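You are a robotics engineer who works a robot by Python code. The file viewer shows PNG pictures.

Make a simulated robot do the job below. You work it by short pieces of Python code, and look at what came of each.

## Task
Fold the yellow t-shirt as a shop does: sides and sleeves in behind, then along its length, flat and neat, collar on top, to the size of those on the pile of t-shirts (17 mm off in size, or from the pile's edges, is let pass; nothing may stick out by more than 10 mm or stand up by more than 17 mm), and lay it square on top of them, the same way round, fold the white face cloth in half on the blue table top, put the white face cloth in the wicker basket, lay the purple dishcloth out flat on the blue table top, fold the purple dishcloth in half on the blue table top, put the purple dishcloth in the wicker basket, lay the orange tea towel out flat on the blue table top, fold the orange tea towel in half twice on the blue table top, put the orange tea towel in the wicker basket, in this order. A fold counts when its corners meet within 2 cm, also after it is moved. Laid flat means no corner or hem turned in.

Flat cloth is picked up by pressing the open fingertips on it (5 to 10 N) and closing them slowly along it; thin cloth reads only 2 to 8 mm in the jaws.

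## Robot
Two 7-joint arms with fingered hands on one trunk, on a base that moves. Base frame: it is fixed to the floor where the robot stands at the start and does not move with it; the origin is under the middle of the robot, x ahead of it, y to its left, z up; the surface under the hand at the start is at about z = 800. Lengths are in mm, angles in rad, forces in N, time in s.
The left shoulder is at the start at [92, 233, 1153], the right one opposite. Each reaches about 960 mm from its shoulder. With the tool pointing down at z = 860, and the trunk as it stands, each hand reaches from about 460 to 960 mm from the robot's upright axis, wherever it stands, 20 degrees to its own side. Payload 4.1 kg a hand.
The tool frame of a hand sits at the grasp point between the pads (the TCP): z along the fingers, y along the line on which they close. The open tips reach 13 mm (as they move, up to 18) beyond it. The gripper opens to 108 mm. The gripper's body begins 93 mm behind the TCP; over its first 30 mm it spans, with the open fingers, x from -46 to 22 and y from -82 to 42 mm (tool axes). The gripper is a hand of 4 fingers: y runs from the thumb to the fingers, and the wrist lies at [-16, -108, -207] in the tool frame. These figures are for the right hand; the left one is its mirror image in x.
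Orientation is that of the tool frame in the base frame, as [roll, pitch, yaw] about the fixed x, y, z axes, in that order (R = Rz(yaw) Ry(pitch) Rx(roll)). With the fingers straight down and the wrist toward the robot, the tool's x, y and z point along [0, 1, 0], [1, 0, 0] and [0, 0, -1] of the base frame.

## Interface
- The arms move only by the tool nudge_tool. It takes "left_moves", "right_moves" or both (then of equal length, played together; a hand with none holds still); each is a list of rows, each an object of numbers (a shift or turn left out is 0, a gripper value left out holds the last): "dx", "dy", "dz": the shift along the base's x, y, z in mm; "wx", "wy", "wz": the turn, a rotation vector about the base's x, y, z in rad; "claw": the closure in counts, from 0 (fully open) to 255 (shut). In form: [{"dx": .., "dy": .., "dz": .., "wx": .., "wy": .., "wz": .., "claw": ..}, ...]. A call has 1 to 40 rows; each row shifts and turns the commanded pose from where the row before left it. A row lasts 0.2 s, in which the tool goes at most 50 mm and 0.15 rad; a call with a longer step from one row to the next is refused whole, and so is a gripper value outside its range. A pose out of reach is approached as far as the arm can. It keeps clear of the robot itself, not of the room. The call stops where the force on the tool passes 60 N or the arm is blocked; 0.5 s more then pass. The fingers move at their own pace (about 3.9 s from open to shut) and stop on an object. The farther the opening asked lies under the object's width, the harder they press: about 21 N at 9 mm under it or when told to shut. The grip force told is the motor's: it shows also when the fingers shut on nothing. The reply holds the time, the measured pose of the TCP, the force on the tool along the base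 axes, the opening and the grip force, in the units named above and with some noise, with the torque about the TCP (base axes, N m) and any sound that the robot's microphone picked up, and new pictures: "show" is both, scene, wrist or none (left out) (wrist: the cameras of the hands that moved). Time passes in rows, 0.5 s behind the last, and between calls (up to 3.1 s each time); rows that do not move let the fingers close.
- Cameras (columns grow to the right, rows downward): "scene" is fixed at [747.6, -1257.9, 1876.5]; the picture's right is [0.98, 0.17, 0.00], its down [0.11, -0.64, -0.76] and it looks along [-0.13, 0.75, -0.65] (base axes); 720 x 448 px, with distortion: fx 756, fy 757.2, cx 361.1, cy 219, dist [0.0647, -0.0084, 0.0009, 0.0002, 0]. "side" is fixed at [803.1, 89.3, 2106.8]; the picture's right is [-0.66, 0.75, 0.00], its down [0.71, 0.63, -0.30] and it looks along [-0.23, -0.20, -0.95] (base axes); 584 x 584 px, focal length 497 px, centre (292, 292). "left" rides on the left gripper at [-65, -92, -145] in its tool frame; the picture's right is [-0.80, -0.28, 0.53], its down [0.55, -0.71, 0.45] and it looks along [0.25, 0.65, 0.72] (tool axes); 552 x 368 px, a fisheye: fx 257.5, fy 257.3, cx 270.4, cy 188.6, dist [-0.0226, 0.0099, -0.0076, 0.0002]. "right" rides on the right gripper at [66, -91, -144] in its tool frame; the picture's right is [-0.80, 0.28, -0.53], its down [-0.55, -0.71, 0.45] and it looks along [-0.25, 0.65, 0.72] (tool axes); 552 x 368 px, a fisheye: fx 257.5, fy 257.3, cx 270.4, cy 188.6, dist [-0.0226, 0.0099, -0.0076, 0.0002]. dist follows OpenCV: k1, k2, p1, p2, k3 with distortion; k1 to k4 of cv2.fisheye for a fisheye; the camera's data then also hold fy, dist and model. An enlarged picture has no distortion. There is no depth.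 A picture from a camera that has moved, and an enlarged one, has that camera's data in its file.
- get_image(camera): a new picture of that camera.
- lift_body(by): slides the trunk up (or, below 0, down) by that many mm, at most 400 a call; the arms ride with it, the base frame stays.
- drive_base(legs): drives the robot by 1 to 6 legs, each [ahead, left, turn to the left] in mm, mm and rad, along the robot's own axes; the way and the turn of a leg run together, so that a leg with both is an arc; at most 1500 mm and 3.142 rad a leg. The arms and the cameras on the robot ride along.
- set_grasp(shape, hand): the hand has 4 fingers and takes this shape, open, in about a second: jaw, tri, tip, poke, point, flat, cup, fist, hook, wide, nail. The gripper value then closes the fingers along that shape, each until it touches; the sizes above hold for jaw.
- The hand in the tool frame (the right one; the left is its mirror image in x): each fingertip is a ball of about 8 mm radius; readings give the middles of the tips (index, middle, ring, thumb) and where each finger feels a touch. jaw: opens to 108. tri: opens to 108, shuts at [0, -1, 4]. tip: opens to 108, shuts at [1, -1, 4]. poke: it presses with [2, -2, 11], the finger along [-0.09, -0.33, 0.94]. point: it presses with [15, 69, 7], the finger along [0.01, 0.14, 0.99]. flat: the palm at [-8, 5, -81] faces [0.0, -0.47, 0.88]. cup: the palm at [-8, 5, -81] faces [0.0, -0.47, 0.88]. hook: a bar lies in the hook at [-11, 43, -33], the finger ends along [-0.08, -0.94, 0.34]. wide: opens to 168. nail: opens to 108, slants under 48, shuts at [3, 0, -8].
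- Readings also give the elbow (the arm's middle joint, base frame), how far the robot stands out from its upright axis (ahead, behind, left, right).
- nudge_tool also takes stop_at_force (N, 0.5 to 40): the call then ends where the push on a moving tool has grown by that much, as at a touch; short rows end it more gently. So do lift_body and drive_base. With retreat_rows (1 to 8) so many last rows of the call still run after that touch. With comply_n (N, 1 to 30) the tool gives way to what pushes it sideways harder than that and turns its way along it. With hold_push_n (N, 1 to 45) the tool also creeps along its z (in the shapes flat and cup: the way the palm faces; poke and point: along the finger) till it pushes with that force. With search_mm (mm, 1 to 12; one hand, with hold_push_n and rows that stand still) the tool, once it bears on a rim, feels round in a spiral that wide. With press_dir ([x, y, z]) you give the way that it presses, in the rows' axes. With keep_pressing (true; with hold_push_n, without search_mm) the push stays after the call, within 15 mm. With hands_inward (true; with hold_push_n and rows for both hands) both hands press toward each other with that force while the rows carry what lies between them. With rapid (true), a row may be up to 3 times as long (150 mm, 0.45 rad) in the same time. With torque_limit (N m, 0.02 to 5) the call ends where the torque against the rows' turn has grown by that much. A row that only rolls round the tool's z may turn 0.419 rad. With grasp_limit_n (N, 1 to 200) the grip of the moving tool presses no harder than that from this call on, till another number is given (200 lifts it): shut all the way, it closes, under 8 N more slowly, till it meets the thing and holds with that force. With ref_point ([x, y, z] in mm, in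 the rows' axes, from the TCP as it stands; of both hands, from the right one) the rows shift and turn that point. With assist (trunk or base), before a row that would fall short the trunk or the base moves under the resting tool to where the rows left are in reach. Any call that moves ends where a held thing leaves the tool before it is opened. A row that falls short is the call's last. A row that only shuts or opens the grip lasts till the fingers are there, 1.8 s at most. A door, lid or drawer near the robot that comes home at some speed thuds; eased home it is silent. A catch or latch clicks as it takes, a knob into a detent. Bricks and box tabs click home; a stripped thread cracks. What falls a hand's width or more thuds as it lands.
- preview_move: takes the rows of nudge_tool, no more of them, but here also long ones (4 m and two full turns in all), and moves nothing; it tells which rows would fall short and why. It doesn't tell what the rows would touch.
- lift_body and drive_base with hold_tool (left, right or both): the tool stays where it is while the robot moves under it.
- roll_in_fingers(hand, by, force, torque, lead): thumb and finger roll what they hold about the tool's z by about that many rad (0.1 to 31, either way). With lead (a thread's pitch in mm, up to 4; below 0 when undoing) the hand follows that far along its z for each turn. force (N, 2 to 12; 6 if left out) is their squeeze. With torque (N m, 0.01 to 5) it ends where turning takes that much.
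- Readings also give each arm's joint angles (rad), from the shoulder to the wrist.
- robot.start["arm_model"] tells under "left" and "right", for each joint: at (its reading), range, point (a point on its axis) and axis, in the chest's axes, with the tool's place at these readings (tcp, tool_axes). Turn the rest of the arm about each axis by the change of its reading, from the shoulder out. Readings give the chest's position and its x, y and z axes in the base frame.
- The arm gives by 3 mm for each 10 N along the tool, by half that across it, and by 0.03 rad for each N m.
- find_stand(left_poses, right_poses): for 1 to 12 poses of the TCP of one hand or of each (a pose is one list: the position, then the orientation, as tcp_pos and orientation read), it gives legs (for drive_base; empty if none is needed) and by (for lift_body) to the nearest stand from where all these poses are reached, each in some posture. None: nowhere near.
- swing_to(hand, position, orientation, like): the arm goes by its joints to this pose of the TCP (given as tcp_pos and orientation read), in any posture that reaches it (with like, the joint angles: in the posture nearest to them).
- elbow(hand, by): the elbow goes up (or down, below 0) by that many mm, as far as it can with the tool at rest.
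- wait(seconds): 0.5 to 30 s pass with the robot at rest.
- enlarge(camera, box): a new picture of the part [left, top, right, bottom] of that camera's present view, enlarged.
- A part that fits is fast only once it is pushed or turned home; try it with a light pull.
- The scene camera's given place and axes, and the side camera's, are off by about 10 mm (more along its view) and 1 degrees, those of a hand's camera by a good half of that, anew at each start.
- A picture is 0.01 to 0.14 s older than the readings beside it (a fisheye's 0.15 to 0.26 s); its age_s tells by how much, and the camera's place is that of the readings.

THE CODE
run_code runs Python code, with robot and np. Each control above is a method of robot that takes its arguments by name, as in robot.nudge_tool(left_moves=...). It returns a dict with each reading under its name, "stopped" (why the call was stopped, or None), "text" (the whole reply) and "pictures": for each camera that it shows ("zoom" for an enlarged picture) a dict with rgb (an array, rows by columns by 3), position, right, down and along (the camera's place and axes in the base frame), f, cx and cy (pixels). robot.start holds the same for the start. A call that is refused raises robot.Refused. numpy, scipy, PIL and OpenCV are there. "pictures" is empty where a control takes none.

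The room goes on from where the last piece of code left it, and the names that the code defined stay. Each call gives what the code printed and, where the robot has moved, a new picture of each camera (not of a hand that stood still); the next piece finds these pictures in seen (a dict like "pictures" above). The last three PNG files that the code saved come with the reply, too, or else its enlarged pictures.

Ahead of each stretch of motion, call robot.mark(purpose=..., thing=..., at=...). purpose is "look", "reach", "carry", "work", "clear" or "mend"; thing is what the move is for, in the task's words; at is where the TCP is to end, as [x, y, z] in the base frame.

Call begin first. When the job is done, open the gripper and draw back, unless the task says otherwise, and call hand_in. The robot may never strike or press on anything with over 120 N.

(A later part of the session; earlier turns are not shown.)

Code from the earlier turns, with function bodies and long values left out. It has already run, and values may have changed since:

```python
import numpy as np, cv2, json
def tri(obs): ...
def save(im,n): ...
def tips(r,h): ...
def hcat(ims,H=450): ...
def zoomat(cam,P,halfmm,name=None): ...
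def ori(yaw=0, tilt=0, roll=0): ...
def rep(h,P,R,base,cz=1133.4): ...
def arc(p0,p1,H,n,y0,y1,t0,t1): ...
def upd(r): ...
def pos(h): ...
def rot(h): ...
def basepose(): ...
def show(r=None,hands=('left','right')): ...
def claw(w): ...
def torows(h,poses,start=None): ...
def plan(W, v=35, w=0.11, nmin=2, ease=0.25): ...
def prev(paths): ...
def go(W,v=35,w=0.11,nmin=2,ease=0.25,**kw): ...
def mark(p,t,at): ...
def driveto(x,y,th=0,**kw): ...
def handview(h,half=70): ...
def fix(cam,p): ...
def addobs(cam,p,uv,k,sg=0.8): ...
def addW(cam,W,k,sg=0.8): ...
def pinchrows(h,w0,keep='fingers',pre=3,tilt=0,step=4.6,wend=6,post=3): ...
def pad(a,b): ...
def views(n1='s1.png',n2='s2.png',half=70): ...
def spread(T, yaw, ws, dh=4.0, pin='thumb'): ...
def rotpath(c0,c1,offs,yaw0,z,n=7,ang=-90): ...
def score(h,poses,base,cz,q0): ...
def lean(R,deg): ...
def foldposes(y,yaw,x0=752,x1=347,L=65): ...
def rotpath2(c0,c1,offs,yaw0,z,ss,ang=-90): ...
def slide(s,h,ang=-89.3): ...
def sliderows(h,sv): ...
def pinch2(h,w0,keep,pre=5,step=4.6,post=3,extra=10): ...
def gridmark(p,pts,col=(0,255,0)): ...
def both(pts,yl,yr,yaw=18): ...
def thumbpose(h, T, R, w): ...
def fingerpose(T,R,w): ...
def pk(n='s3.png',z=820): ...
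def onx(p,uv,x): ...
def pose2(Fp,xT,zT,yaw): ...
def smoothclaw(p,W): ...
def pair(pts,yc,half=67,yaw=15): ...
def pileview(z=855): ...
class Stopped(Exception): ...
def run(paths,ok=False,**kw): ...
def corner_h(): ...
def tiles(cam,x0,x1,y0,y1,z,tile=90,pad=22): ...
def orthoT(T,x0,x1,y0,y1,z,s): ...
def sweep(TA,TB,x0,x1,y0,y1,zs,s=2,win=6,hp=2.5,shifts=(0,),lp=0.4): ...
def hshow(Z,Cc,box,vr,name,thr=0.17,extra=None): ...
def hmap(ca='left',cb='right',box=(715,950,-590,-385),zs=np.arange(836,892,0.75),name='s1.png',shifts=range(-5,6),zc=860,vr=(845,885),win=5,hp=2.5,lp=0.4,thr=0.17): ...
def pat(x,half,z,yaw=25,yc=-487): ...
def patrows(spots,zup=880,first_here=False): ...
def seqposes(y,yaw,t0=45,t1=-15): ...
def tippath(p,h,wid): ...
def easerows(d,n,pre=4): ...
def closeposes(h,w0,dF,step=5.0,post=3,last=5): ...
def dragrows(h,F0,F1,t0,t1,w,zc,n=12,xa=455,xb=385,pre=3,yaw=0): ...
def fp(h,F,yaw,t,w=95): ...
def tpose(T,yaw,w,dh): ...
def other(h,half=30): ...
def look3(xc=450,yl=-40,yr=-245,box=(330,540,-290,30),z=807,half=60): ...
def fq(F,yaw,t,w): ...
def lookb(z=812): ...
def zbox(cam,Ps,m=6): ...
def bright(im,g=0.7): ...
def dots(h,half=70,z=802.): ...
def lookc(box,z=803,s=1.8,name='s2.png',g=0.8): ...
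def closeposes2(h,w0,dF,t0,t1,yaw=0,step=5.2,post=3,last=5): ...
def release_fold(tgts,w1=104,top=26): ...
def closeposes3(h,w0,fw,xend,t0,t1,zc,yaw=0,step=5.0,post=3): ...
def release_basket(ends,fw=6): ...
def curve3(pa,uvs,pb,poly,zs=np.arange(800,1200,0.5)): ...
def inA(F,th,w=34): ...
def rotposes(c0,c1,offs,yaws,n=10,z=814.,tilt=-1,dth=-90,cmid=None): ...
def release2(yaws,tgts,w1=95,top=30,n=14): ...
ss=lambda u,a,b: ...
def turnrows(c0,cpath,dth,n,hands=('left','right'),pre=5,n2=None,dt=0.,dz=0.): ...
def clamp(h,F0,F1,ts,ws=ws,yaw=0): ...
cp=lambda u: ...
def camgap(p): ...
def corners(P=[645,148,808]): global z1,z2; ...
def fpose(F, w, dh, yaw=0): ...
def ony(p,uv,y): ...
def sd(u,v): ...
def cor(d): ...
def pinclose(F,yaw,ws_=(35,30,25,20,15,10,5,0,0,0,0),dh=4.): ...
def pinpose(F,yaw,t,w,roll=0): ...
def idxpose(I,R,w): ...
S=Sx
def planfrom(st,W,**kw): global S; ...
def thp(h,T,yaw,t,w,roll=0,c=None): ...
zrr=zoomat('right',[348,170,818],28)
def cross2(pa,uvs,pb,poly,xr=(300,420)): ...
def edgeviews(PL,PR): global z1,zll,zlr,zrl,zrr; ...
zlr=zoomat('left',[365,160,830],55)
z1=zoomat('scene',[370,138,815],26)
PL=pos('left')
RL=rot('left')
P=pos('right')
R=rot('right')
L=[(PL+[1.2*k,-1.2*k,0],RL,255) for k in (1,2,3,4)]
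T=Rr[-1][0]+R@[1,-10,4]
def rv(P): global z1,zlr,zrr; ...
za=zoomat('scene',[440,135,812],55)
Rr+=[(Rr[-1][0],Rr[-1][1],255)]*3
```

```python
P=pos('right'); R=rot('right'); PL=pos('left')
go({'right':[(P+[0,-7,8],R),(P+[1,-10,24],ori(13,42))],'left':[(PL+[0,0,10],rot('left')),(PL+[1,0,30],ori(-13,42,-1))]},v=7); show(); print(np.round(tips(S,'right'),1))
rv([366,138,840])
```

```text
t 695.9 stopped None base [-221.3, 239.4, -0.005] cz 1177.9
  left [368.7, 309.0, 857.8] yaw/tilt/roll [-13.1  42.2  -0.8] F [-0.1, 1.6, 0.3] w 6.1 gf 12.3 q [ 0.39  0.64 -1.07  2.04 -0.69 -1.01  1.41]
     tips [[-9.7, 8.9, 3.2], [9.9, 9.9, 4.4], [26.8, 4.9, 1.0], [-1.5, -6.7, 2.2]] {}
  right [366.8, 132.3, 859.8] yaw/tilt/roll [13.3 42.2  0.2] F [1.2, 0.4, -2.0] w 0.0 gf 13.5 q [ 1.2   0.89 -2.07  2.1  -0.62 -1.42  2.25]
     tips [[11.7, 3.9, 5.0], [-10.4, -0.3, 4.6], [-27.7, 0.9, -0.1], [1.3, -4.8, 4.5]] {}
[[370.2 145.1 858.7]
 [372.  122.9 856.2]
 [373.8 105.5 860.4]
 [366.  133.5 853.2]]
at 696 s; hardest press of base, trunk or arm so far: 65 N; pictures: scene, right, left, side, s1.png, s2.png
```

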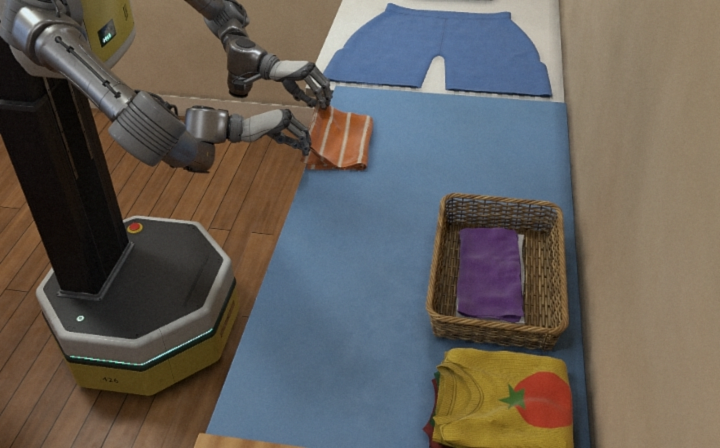

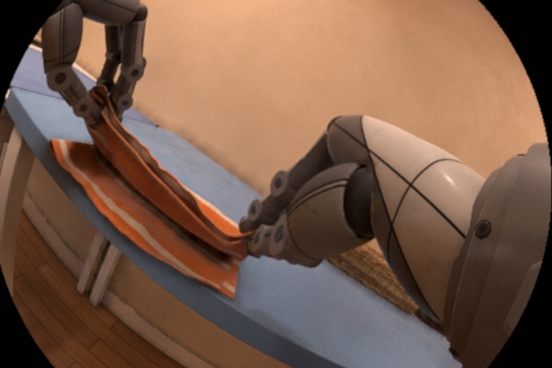

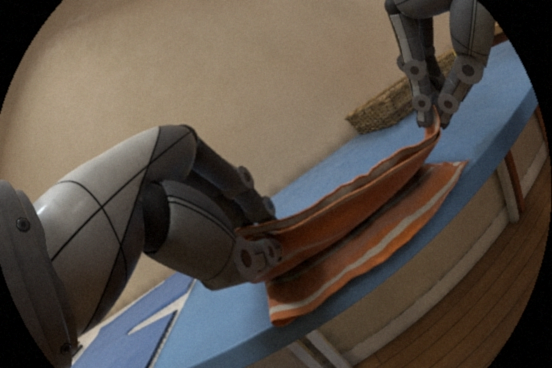

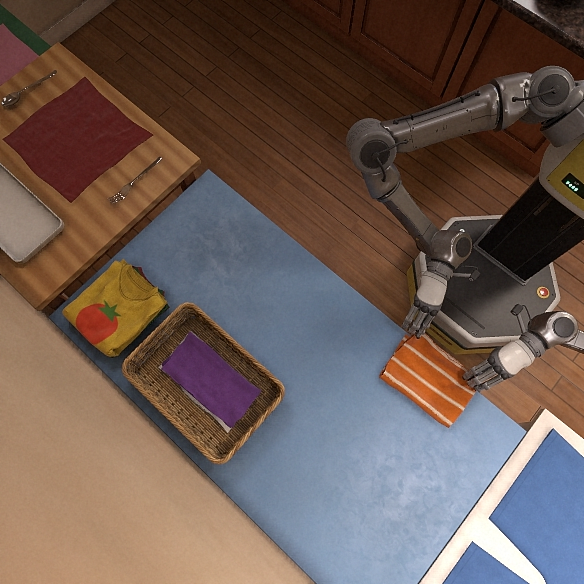

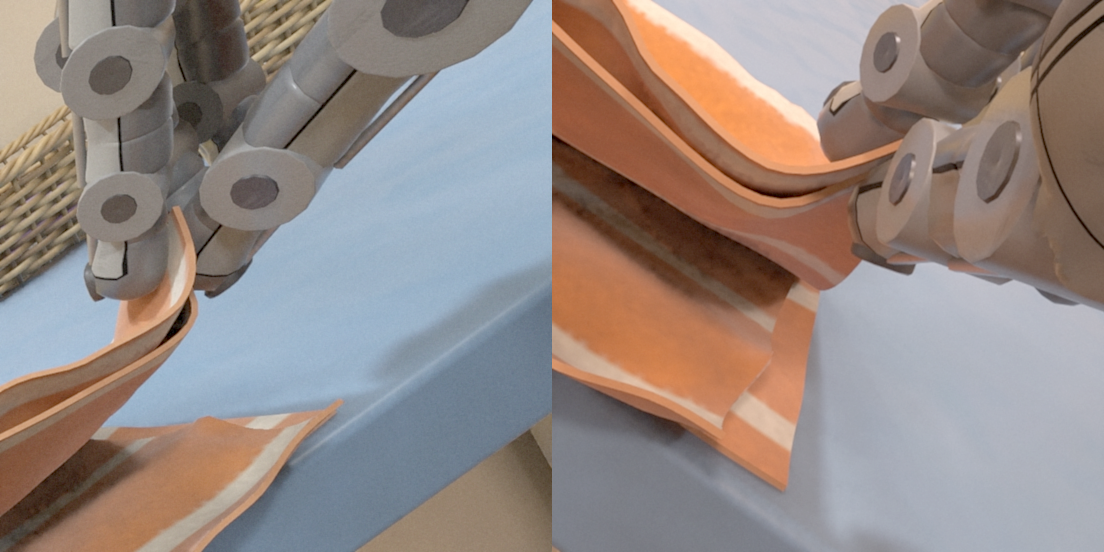

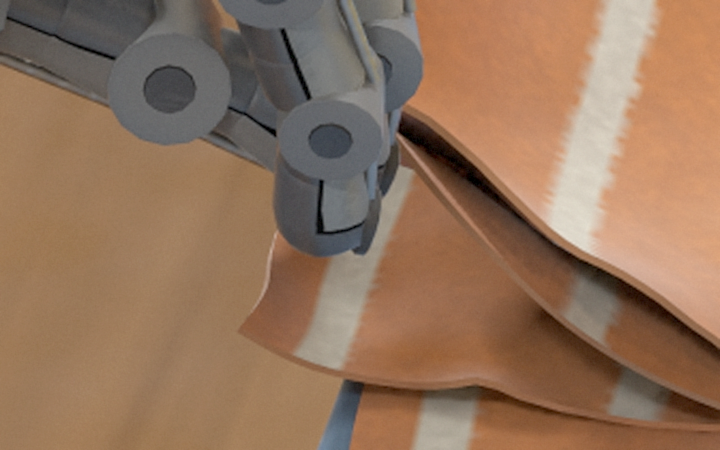

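```python
print('T2',tri([(z1,(239,331)),(zrr,(172,430))])); print('B2',tri([(zlr,(342,400)),(zrr,(232,490))]))
pts=[(385,905,30,0.2),(392,980,13,0.5),(370,1060,-3,0.8),(340,1118,-12,1),(332,1124,-14,1)]
W={'left':[([x+1,309,z],ori(-13+3*f,t,-1-3*f)) for x,z,t,f in pts],'right':[([x,132.5,z+2],ori(13.3-3*f,t,3*f)) for x,z,t,f in pts]}
p=plan(W,v=22,w=0.09); g=camgap(p); print(g)
t=robot.preview_move(**{h+'_moves':torows(h,q) for h,q in p.items()})['text']; print(t)
a=zoomat('right',[368,140,855],14); b=zoomat('left',[368,140,855],14); save(bright(np.hstack([b['rgb'],a['rgb']]),0.6),'s1.png')
```

```text
T2 (array([350.99384452, 137.70677237, 813.41976374]), [np.float64(0.22105876638453317), np.float64(0.22105876638452615)])
B2 (array([368.56966036, 122.43895382, 801.82889767]), [np.float64(0.7853561352212635), np.float64(0.7853561352213773)])
[127. 126. 124. 122. 119. 115. 112. 108. 105. 101.  98.  95.  92.  90.
  88.  86.  85.  84.]
every row is in reach
left fingertips at the last pose, as now bent (base frame): [[339.0, 298.0, 1118.0], [343.0, 316.0, 1116.0], [341.0, 334.0, 1119.0], [326.0, 308.0, 1123.0]]
right fingertips at the last pose, as now bent (base frame): [[332.0, 146.0, 1121.0], [332.0, 123.0, 1122.0], [337.0, 106.0, 1124.0], [326.0, 133.0, 1123.0]]
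at 696 s; hardest press of base, trunk or arm so far: 65 N; pictures: scene, side, s1.png
```

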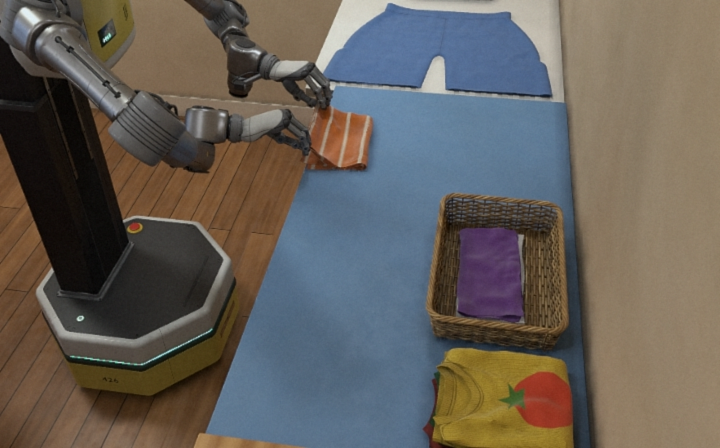

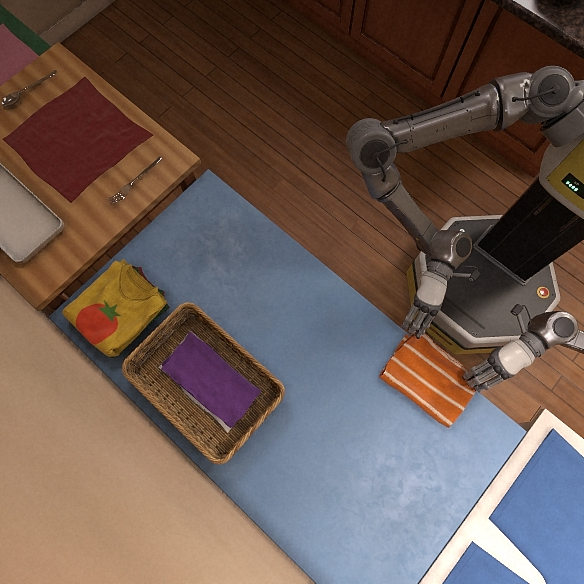

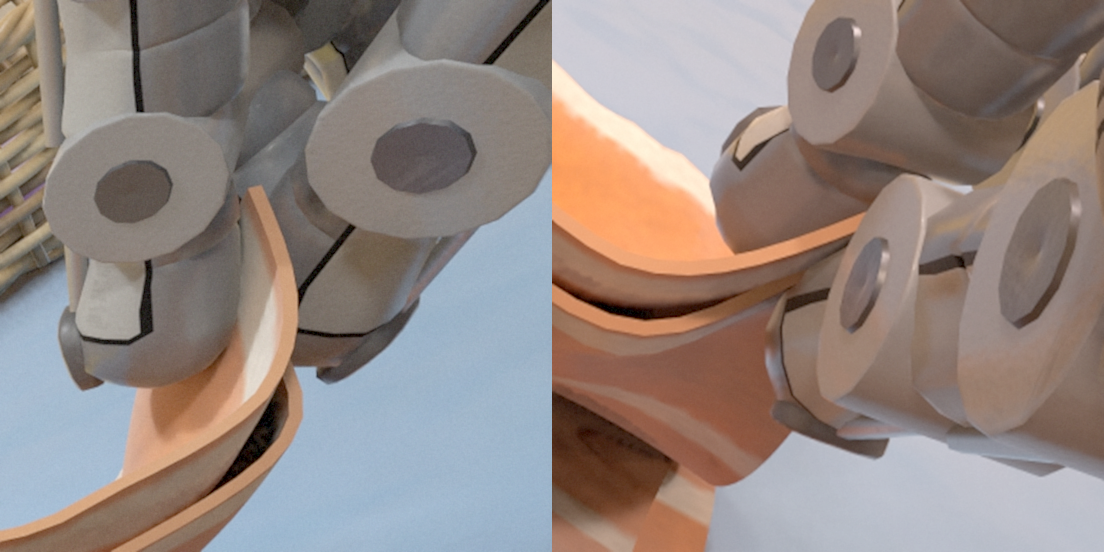

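```python
mark('mend','orange tea towel',p['right'][-1][0]); run(p); show()
save(bright(zoomat('scene',[345,190,960],190)['rgb']),'s1.png'); z1=zoomat('scene',[340,140,835],40); save(bright(z1['rgb']),'s2.png')
zlr=zoomat('left',[335,150,830],60); zrr=zoomat('right',[335,150,830],60); save(bright(np.hstack([zlr['rgb'],zrr['rgb']])),'s3.png')
```

```text
t 700.0 stopped None base [-221.3, 239.4, -0.005] cz 1177.5
  left [333.5, 308.7, 1123.6] yaw/tilt/roll [ -9.9 -14.1  -4.1] F [-1.5, 0.1, -0.6] w 6.1 gf 13.2 q [ 1.45  0.89 -0.89  2.17  1.44 -1.71  1.4 ]
     tips [[-9.7, 8.9, 3.2], [9.9, 9.9, 4.4], [26.8, 4.9, 1.0], [-1.5, -6.7, 2.2]] {}
  right [332.3, 132.9, 1126.0] yaw/tilt/roll [ 10.1 -13.9   2.8] F [-0.2, -0.3, -0.6] w 0.0 gf 13.2 q [ 2.25  1.1  -1.92  2.21  1.7  -0.96  1.32]
     tips [[12.9, 4.0, 5.3], [-9.4, 0.5, 4.1], [-27.6, 0.0, 0.4], [2.6, -5.1, 4.8]] {}
at 700 s; hardest press of base, trunk or arm so far: 65 N; pictures: scene, right, left, side, s1.png, s2.png, s3.png
```

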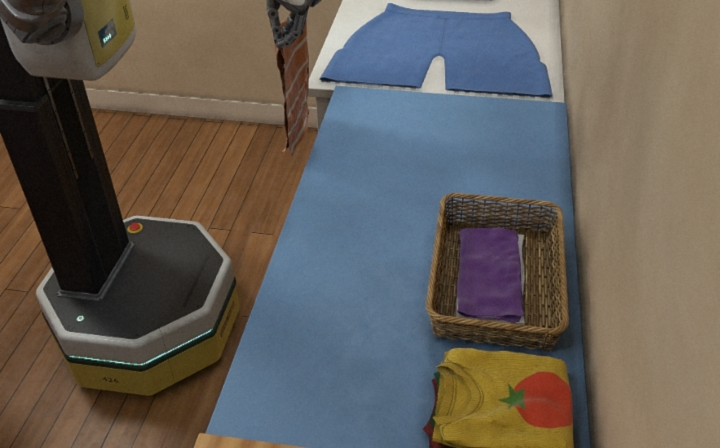

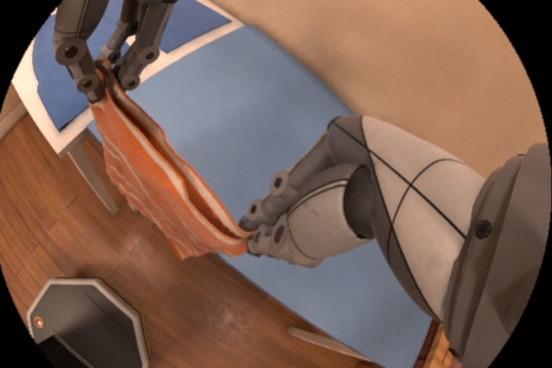

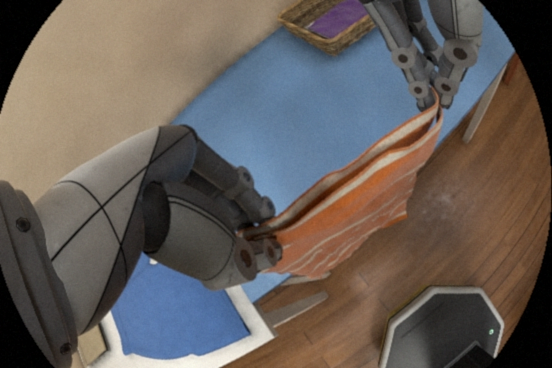

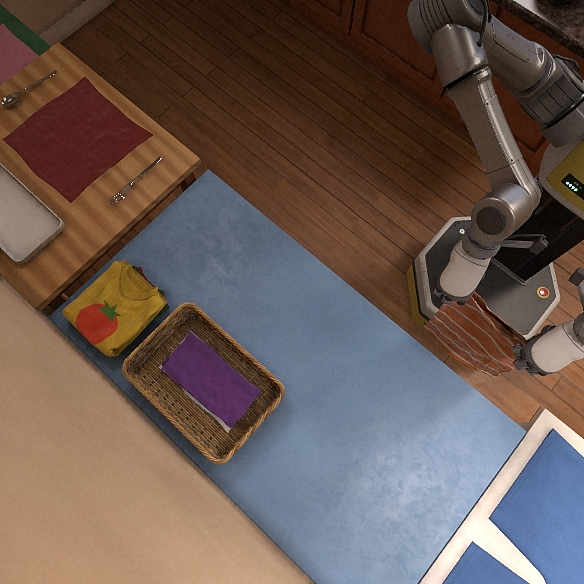

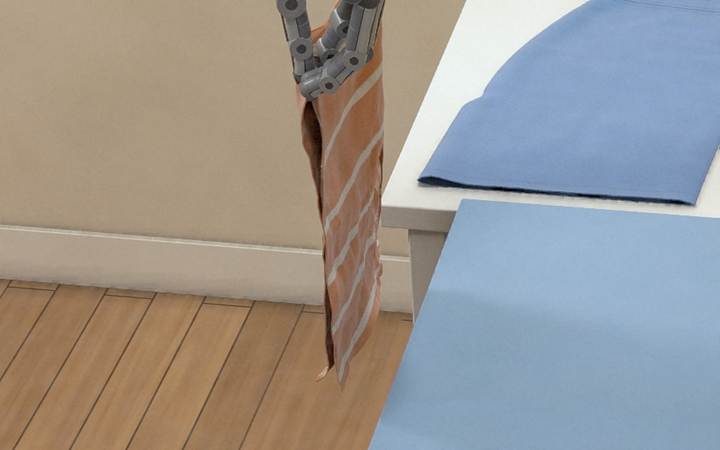

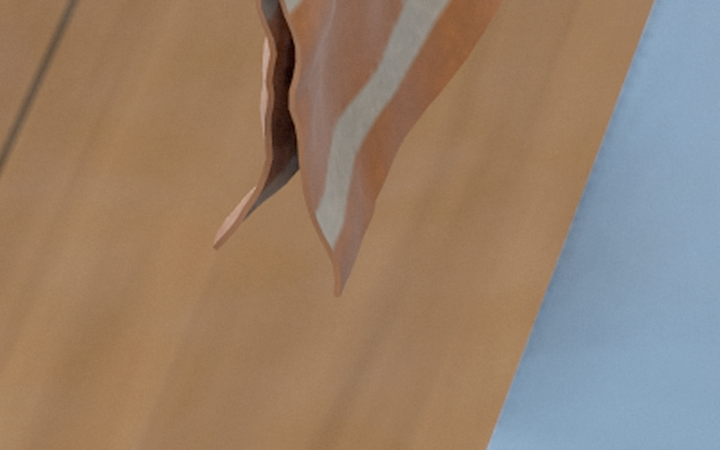

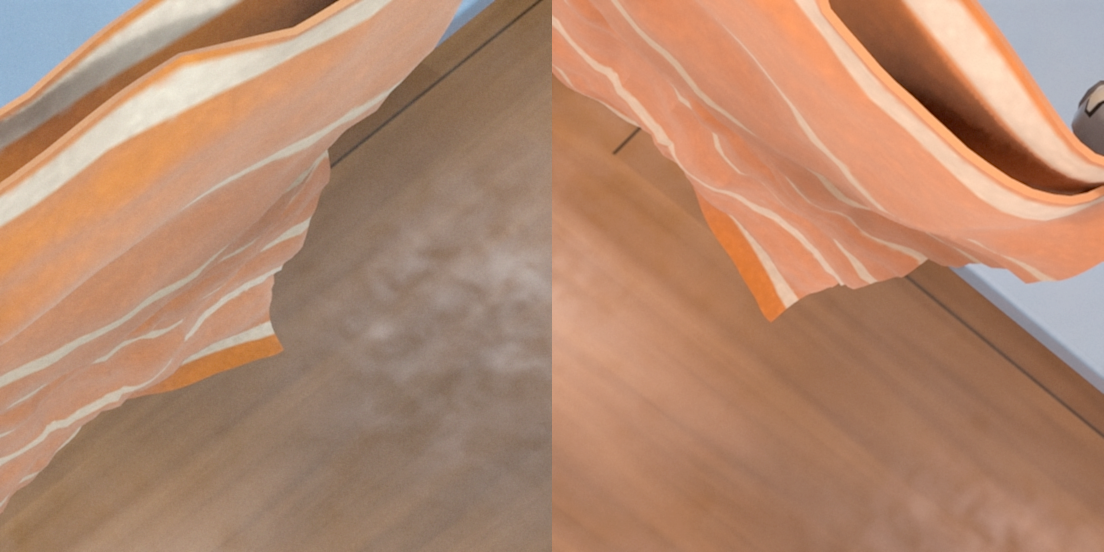

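```python
print('T2',tri([(z1,(216,247)),(zlr,(283,351)),(zrr,(219,322))]))
zs=zoomat('side',[330,140,830],55); save(bright(zs['rgb']),'s1.png')
for y in (120,130,140): print(np.round(ony(z1,(338,296),y),1))
save(bright(np.hstack([zoomat('left',[332,145,1120],30)['rgb'],zoomat('right',[332,145,1120],25)['rgb']])),'s2.png'); save(bright(zoomat('side',[330,240,950],130)['rgb']),'s3.png')
```

```text
T2 (array([304.49760743, 157.94269726, 813.60684923]), [np.float64(3.335482359420989), np.float64(1.0621665176990152), np.float64(2.279789272254668)])
[341.  120.  834.5]
[338.1 130.  827. ]
[335.1 140.  819.5]
at 701 s; hardest press of base, trunk or arm so far: 65 N; pictures: s1.png, s2.png, s3.png
```

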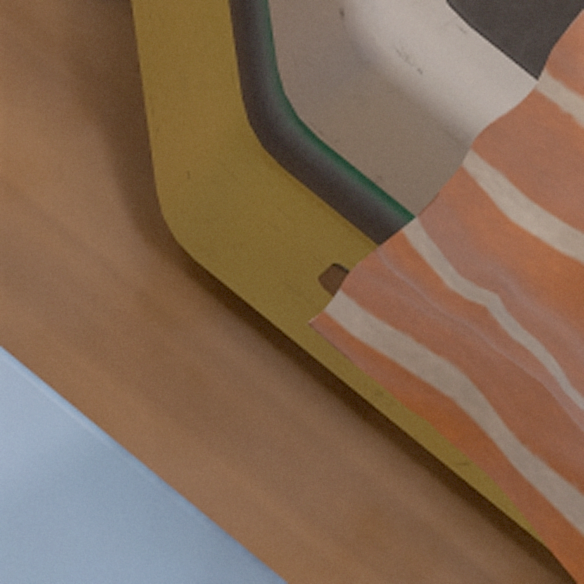

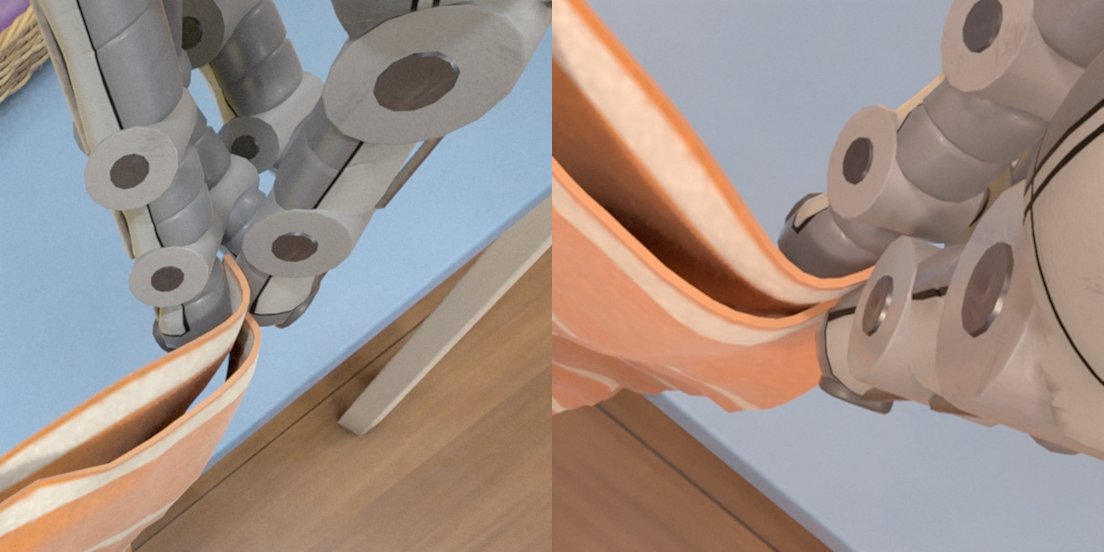

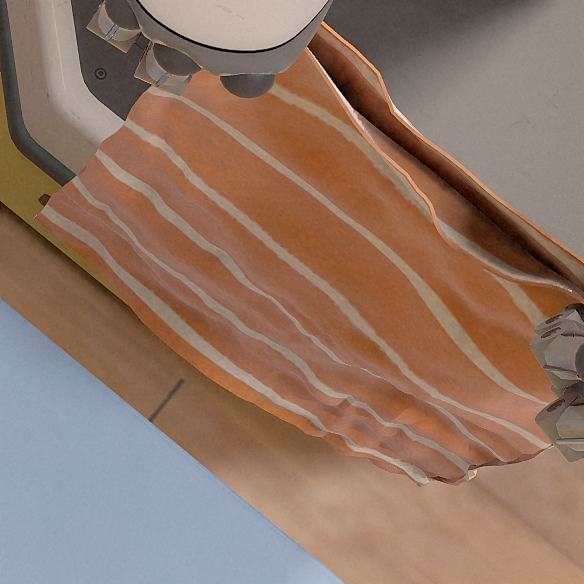

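```python
pts=[(336,1098,-14),(350,1073,-14),(384,1056,-14),(434,1020,-14),(486,976,-14),(524,945,-14)]
W={'left':[([x+1,309,z-1],ori(-10,t,-4)) for x,z,t in pts],'right':[([x,132.7,z+1],ori(10,t,3)) for x,z,t in pts]}
p=plan(W,v=18,w=0.09); g=camgap(p); print(g)
t=robot.preview_move(**{h+'_moves':torows(h,q) for h,q in p.items()})['text']; print(t)
if g.min()>60 and 'every row is in reach' in t:
    mark('work','orange tea towel',p['right'][-1][0]); run(p); show()
    save(bright(zoomat('scene',[440,170,860],110)['rgb']),'s1.png'); z1=zoomat('scene',[355,140,803],35); zs=zoomat('side',[355,145,803],45)
    save(bright(hcat([z1['rgb'],zs['rgb']])),'s2.png'); lookc((300,560,100,380),z=803,s=2.1,name='s3.png')
```

```text
[83. 83. 83. 83. 83. 83. 83. 83. 83. 83. 83. 83. 83. 83. 83. 83. 83. 83.
 83. 83. 83.]
every row is in reach
left fingertips at the last pose, as now bent (base frame): [[531.0, 298.0, 938.0], [534.0, 316.0, 937.0], [533.0, 335.0, 940.0], [518.0, 308.0, 943.0]]
right fingertips at the last pose, as now bent (base frame): [[524.0, 146.0, 940.0], [525.0, 123.0, 941.0], [528.0, 105.0, 944.0], [518.0, 134.0, 943.0]]
t 705.5 stopped None base [-221.3, 239.4, -0.005] cz 1176.9
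  left [524.6, 308.9, 944.0] yaw/tilt/roll [ -9.9 -14.1  -4.1] F [-1.0, 0.4, 0.6] w 6.1 gf 12.8 q [ 1.28  0.63 -1.09  1.5   1.11 -1.36  0.96]
     tips [[-9.7, 8.9, 3.2], [9.9, 9.9, 4.4], [26.8, 4.9, 1.0], [-1.5, -6.7, 2.2]] {}
  right [523.6, 133.0, 945.4] yaw/tilt/roll [ 10.1 -14.1   2.8] F [1.4, -1.4, -0.2] w 0.0 gf 12.3 q [ 1.81  0.74 -1.97  1.56  1.59 -0.75  1.06]
     tips [[12.9, 4.0, 5.3], [-9.4, 0.5, 4.1], [-27.6, 0.0, 0.4], [2.6, -5.1, 4.8]] {}
at 706 s; hardest press of base, trunk or arm so far: 65 N; pictures: scene, right, left, side, s1.png, s2.png, s3.png
```

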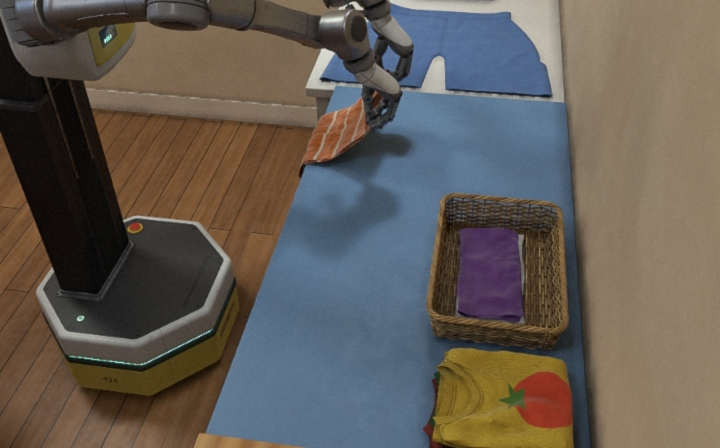

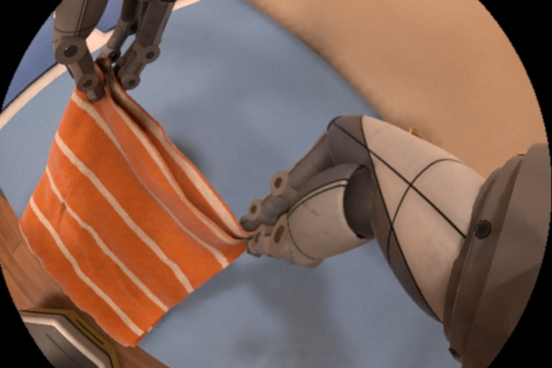

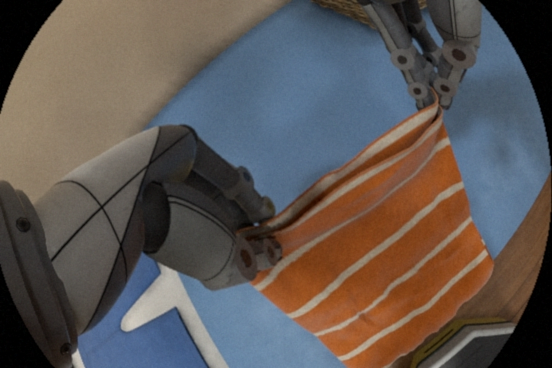

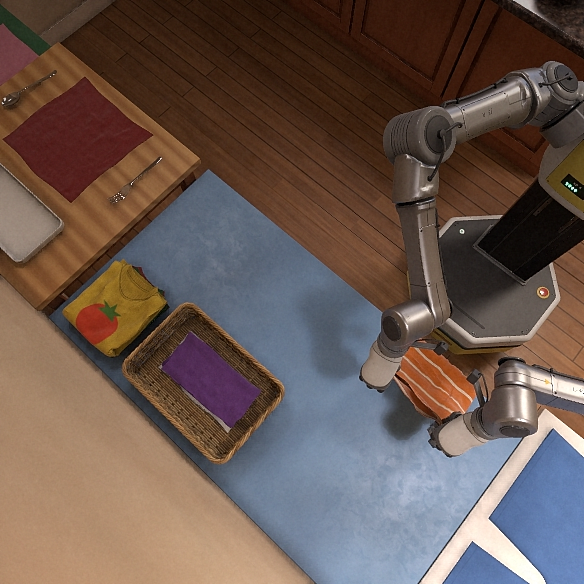

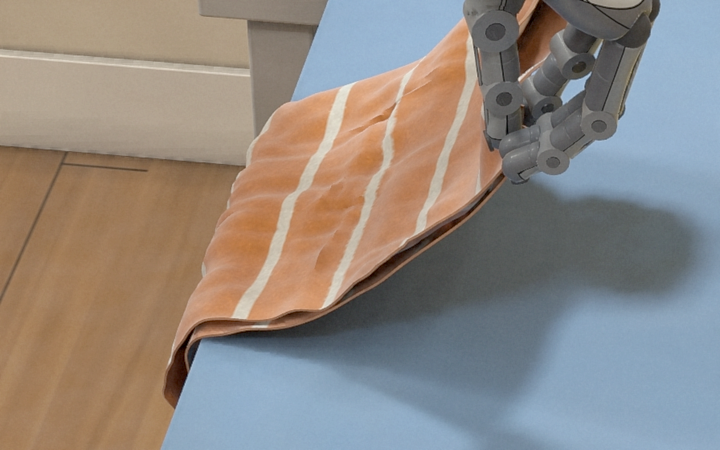

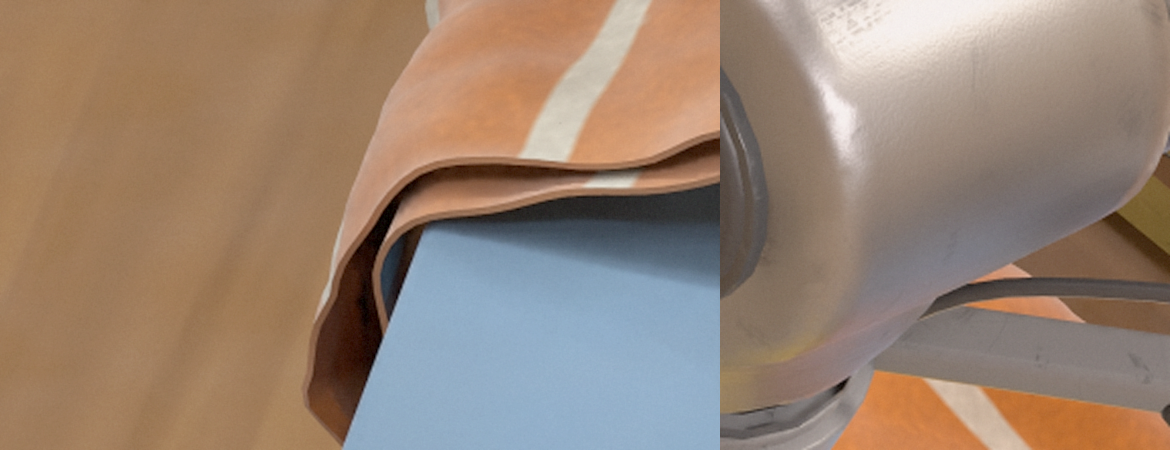

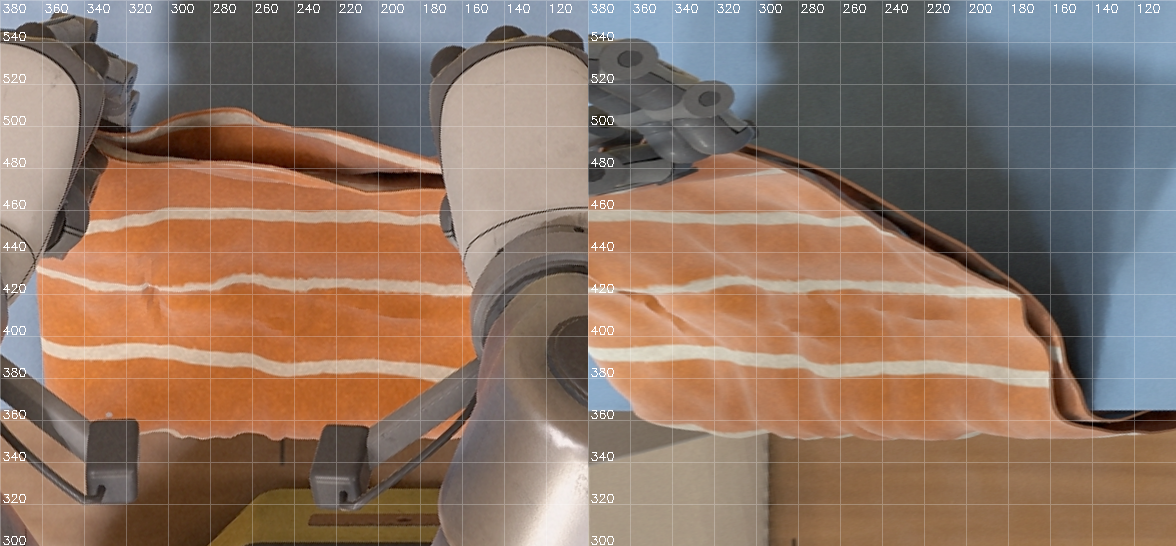

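```python
mark('work','orange tea towel',[628,133,845]); driveto(-184,239.4,-0.003); show()
yl,yr=pos('left')[1],pos('right')[1]
pts=[(590,912,-15),(615,875,-17),(630,848,-19)]
W={'left':[([x+1,yl,z-1],ori(-10,t,-4)) for x,z,t in pts],'right':[([x,yr,z+1],ori(10,t,3)) for x,z,t in pts]}
p=plan(W,v=15,w=0.09); g=camgap(p); print(g)
t=robot.preview_move(**{h+'_moves':torows(h,q) for h,q in p.items()})['text']; print(t)
if g.min()>60 and 'every row is in reach' in t:
    run(p); show()
    save(bright(zoomat('scene',[490,170,830],130)['rgb']),'s1.png'); z1=zoomat('scene',[355,140,800],35); zs=zoomat('side',[355,145,803],45)
    save(bright(hcat([z1['rgb'],zs['rgb']])),'s2.png'); lookc((300,680,100,380),z=803,s=2.0,name='s3.png')
```

```text
t 707.1 stopped None base [-178.8, 237.5, 0.0] cz 1176.9
  left [561.7, 310.6, 944.0] yaw/tilt/roll [ -9.8 -14.1  -4.1] F [-0.9, 0.9, -0.5] w 6.1 gf 13.1 q [ 1.28  0.63 -1.09  1.5   1.11 -1.36  0.96]
     tips [[-9.7, 8.9, 3.2], [9.9, 9.9, 4.4], [26.8, 4.9, 1.0], [-1.5, -6.7, 2.2]] {}
  right [561.4, 134.3, 945.7] yaw/tilt/roll [ 10.2 -14.1   2.8] F [-0.1, -1.4, -0.3] w 0.0 gf 12.9 q [ 1.81  0.74 -1.97  1.56  1.59 -0.75  1.06]
     tips [[12.9, 4.0, 5.3], [-9.4, 0.5, 4.1], [-27.6, 0.0, 0.4], [2.6, -5.1, 4.8]] {}
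[83. 83. 83. 82. 82. 81. 81. 80. 79. 78. 78.]
every row is in reach
left fingertips at the last pose, as now bent (base frame): [[637.0, 300.0, 841.0], [640.0, 318.0, 839.0], [639.0, 336.0, 843.0], [624.0, 309.0, 847.0]]
right fingertips at the last pose, as now bent (base frame): [[630.0, 148.0, 843.0], [631.0, 125.0, 844.0], [634.0, 107.0, 847.0], [624.0, 136.0, 847.0]]
t 710.6 stopped None base [-178.9, 237.5, 0.0] cz 1176.9
  left [631.3, 310.0, 847.2] yaw/tilt/roll [-10.  -18.8  -4. ] F [-1.1, 0.2, 0.6] w 6.1 gf 13.9 q [ 1.31  0.34 -1.14  0.84  1.19 -1.19  0.6 ]
     tips [[-9.7, 8.9, 3.2], [9.9, 9.9, 4.4], [26.8, 4.9, 1.0], [-1.5, -6.7, 2.2]] {}
  right [630.3, 134.6, 848.8] yaw/tilt/roll [  9.9 -18.9   3. ] F [1.1, -1.3, -0.2] w 0.0 gf 12.2 q [ 1.55  0.46 -1.81  0.93  1.78 -0.87  0.63]
     tips [[12.9, 4.0, 5.3], [-9.4, 0.5, 4.1], [-27.6, 0.0, 0.4], [2.6, -5.1, 4.8]] {}
at 711 s; hardest press of base, trunk or arm so far: 65 N; pictures: scene, right, left, side, s1.png, s2.png, s3.png
```

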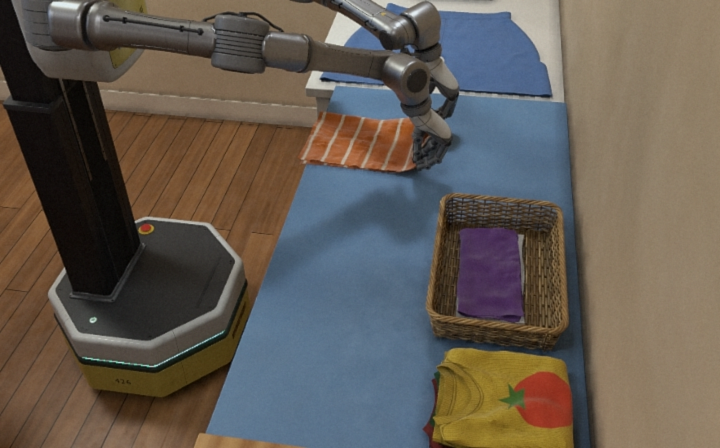

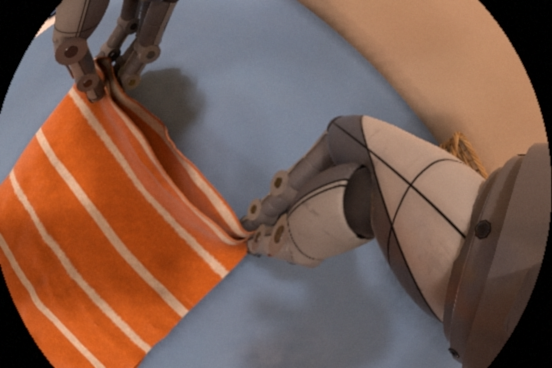

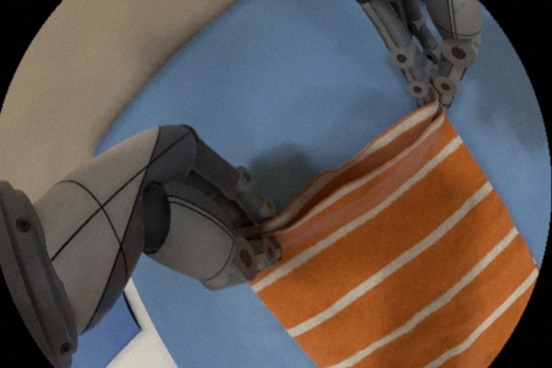

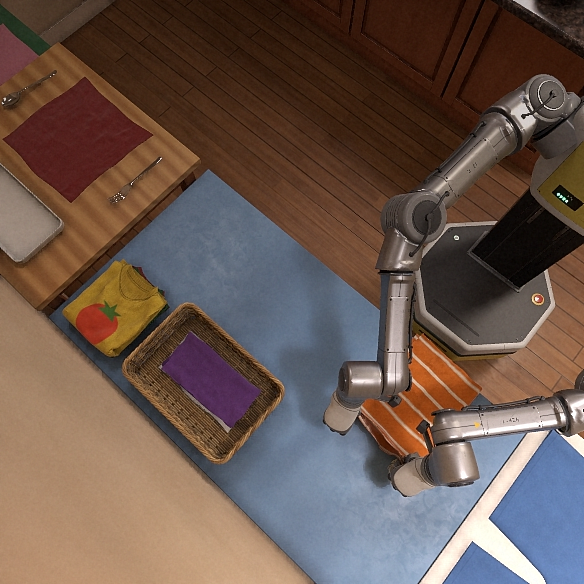

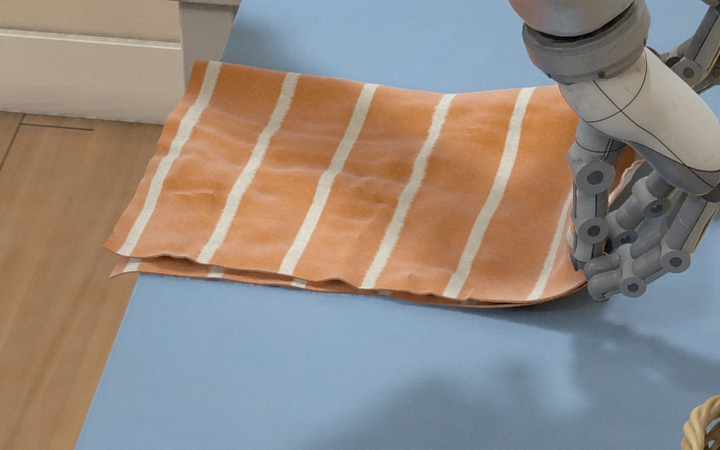

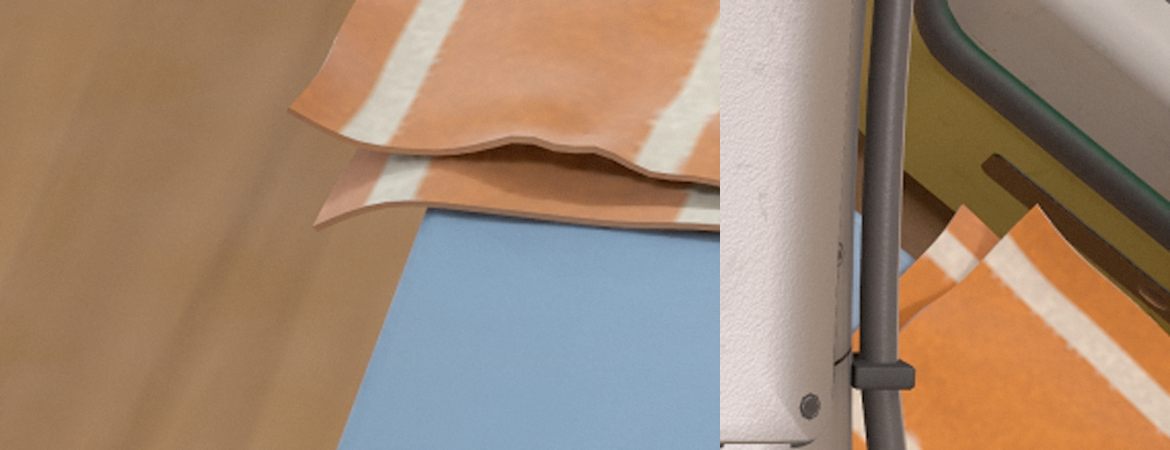

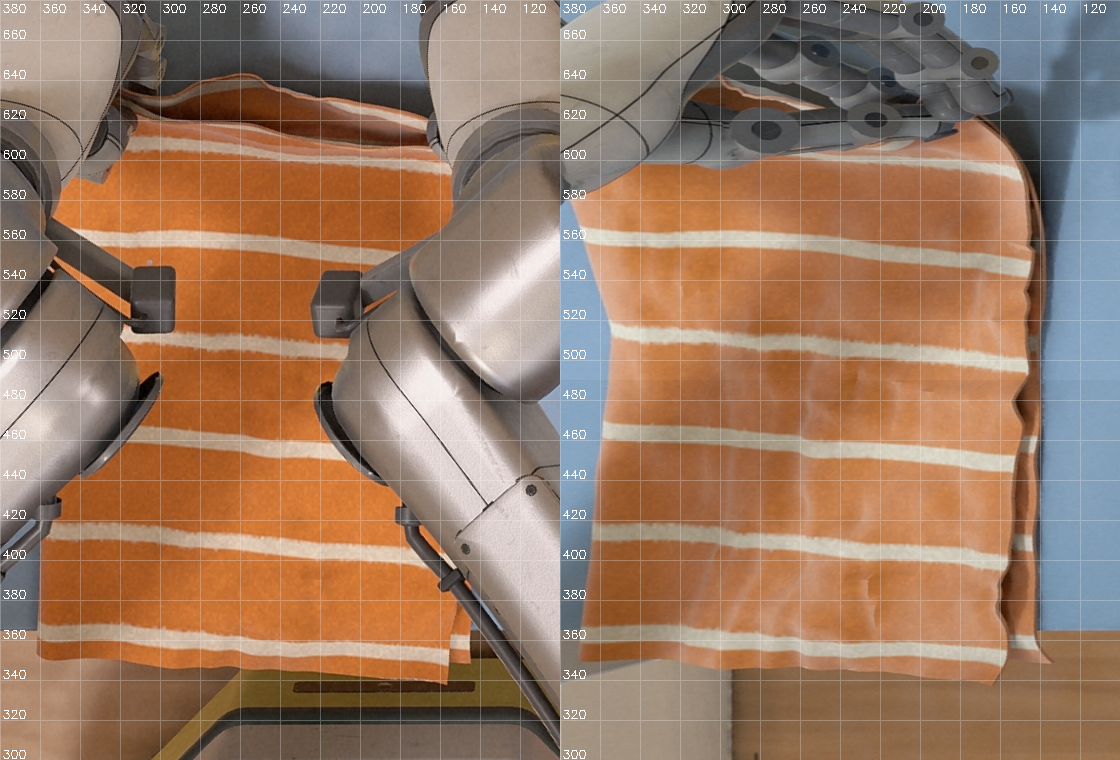

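```python
z2=zs
C=cor({'T2':((290,110),(1037,205)),'B2':((315,226),(963,205))})
za=zoomat('scene',[470,145,803],60); zb=zoomat('scene',[590,145,815],45); save(bright(za['rgb']),'s1.png'); save(bright(zb['rgb']),'s2.png')
save(bright(np.hstack([zoomat('left',[630,150,840],30)['rgb'],zoomat('right',[628,305,840],45)['rgb']])),'s3.png')
```

```text
T2 [339.7 157.2 807.9] 0.1
B2 [345.5 145.9 794. ] 0.0
{'T2B2': 18.8}
at 711 s; hardest press of base, trunk or arm so far: 65 N; pictures: s1.png, s2.png, s3.png
```

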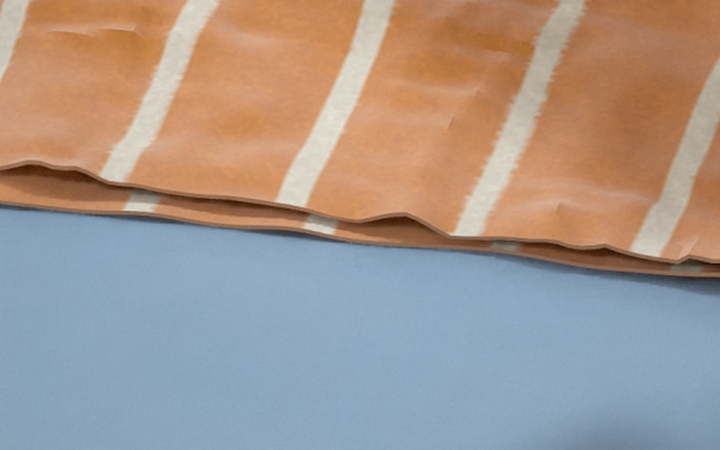

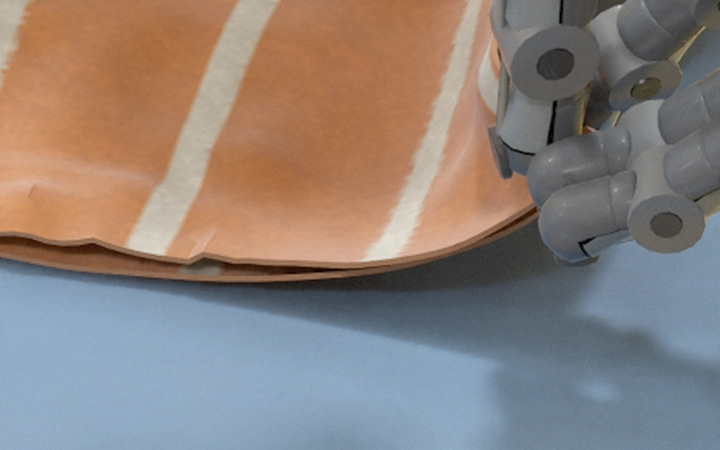

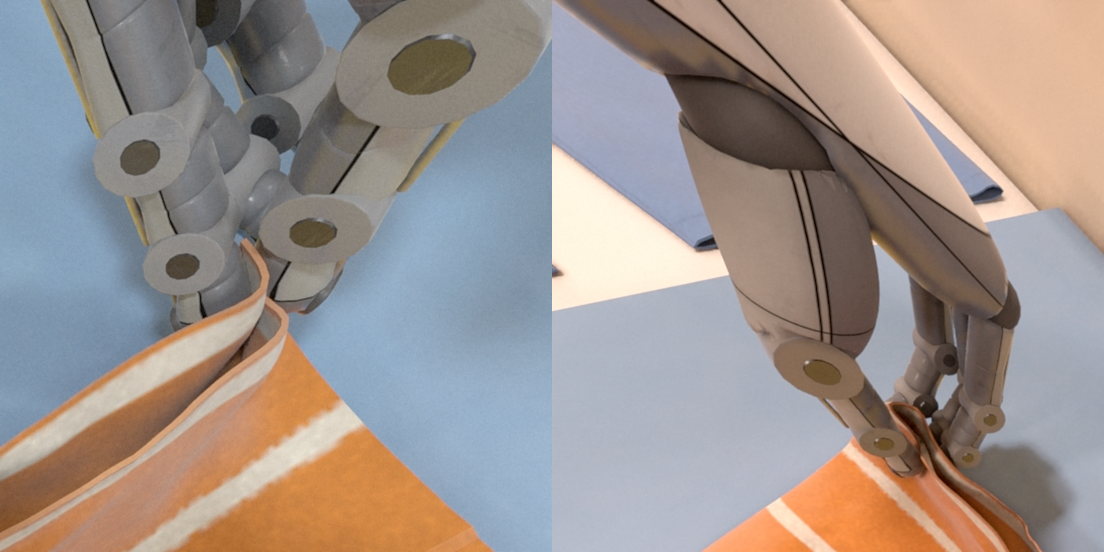

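```python
W={'left':[([631,313,868],ori(-10,-17,-4)),([626,318,900],ori(-10,-14,-3))],'right':[([634,137.5,869],ori(10,-17,3)),([637,142,902],ori(10,-14,3))]}
p=plan(W,v=10,w=0.09); t=robot.preview_move(**{h+'_moves':torows(h,q) for h,q in p.items()})['text']; print(t)
if 'every row is in reach' in t:
    mark('work','orange tea towel',[384,149,828]); run(p); show()
    z1=zoomat('scene',[375,150,803],35); z2=zoomat('side',[375,155,803],45)
    save(bright(hcat([z1['rgb'],z2['rgb']])),'s1.png'); save(bright(zoomat('scene',[500,170,850],130)['rgb']),'s2.png'); lookc((320,680,110,390),z=803,s=2.0,name='s3.png')
```

```text
every row is in reach
left fingertips at the last pose, as now bent (base frame): [[632.0, 308.0, 894.0], [635.0, 326.0, 893.0], [634.0, 344.0, 896.0], [619.0, 317.0, 899.0]]
right fingertips at the last pose, as now bent (base frame): [[637.0, 156.0, 897.0], [638.0, 133.0, 897.0], [641.0, 115.0, 901.0], [630.0, 143.0, 899.0]]
t 713.5 stopped None base [-178.9, 237.5, 0.0] cz 1176.0
  left [625.5, 318.7, 899.4] yaw/tilt/roll [ -9.8 -14.1  -2.9] F [-0.9, 0.1, 0.1] w 6.1 gf 13.2 q [ 1.31  0.48 -1.13  1.12  1.13 -1.23  0.74]
     tips [[-9.7, 8.9, 3.2], [9.9, 9.9, 4.4], [26.8, 4.9, 1.0], [-1.5, -6.7, 2.2]] {}
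  right [636.6, 142.2, 902.5] yaw/tilt/roll [ 10.  -14.2   3.1] F [1.1, -0.7, -1.3] w 0.0 gf 12.6 q [ 1.65  0.54 -1.86  1.09  1.74 -0.81  0.75]
     tips [[12.9, 4.0, 5.3], [-9.4, 0.5, 4.1], [-27.6, 0.0, 0.4], [2.6, -5.1, 4.8]] {}
at 713 s; hardest press of base, trunk or arm so far: 65 N; pictures: scene, right, left, side, s1.png, s2.png, s3.png
```

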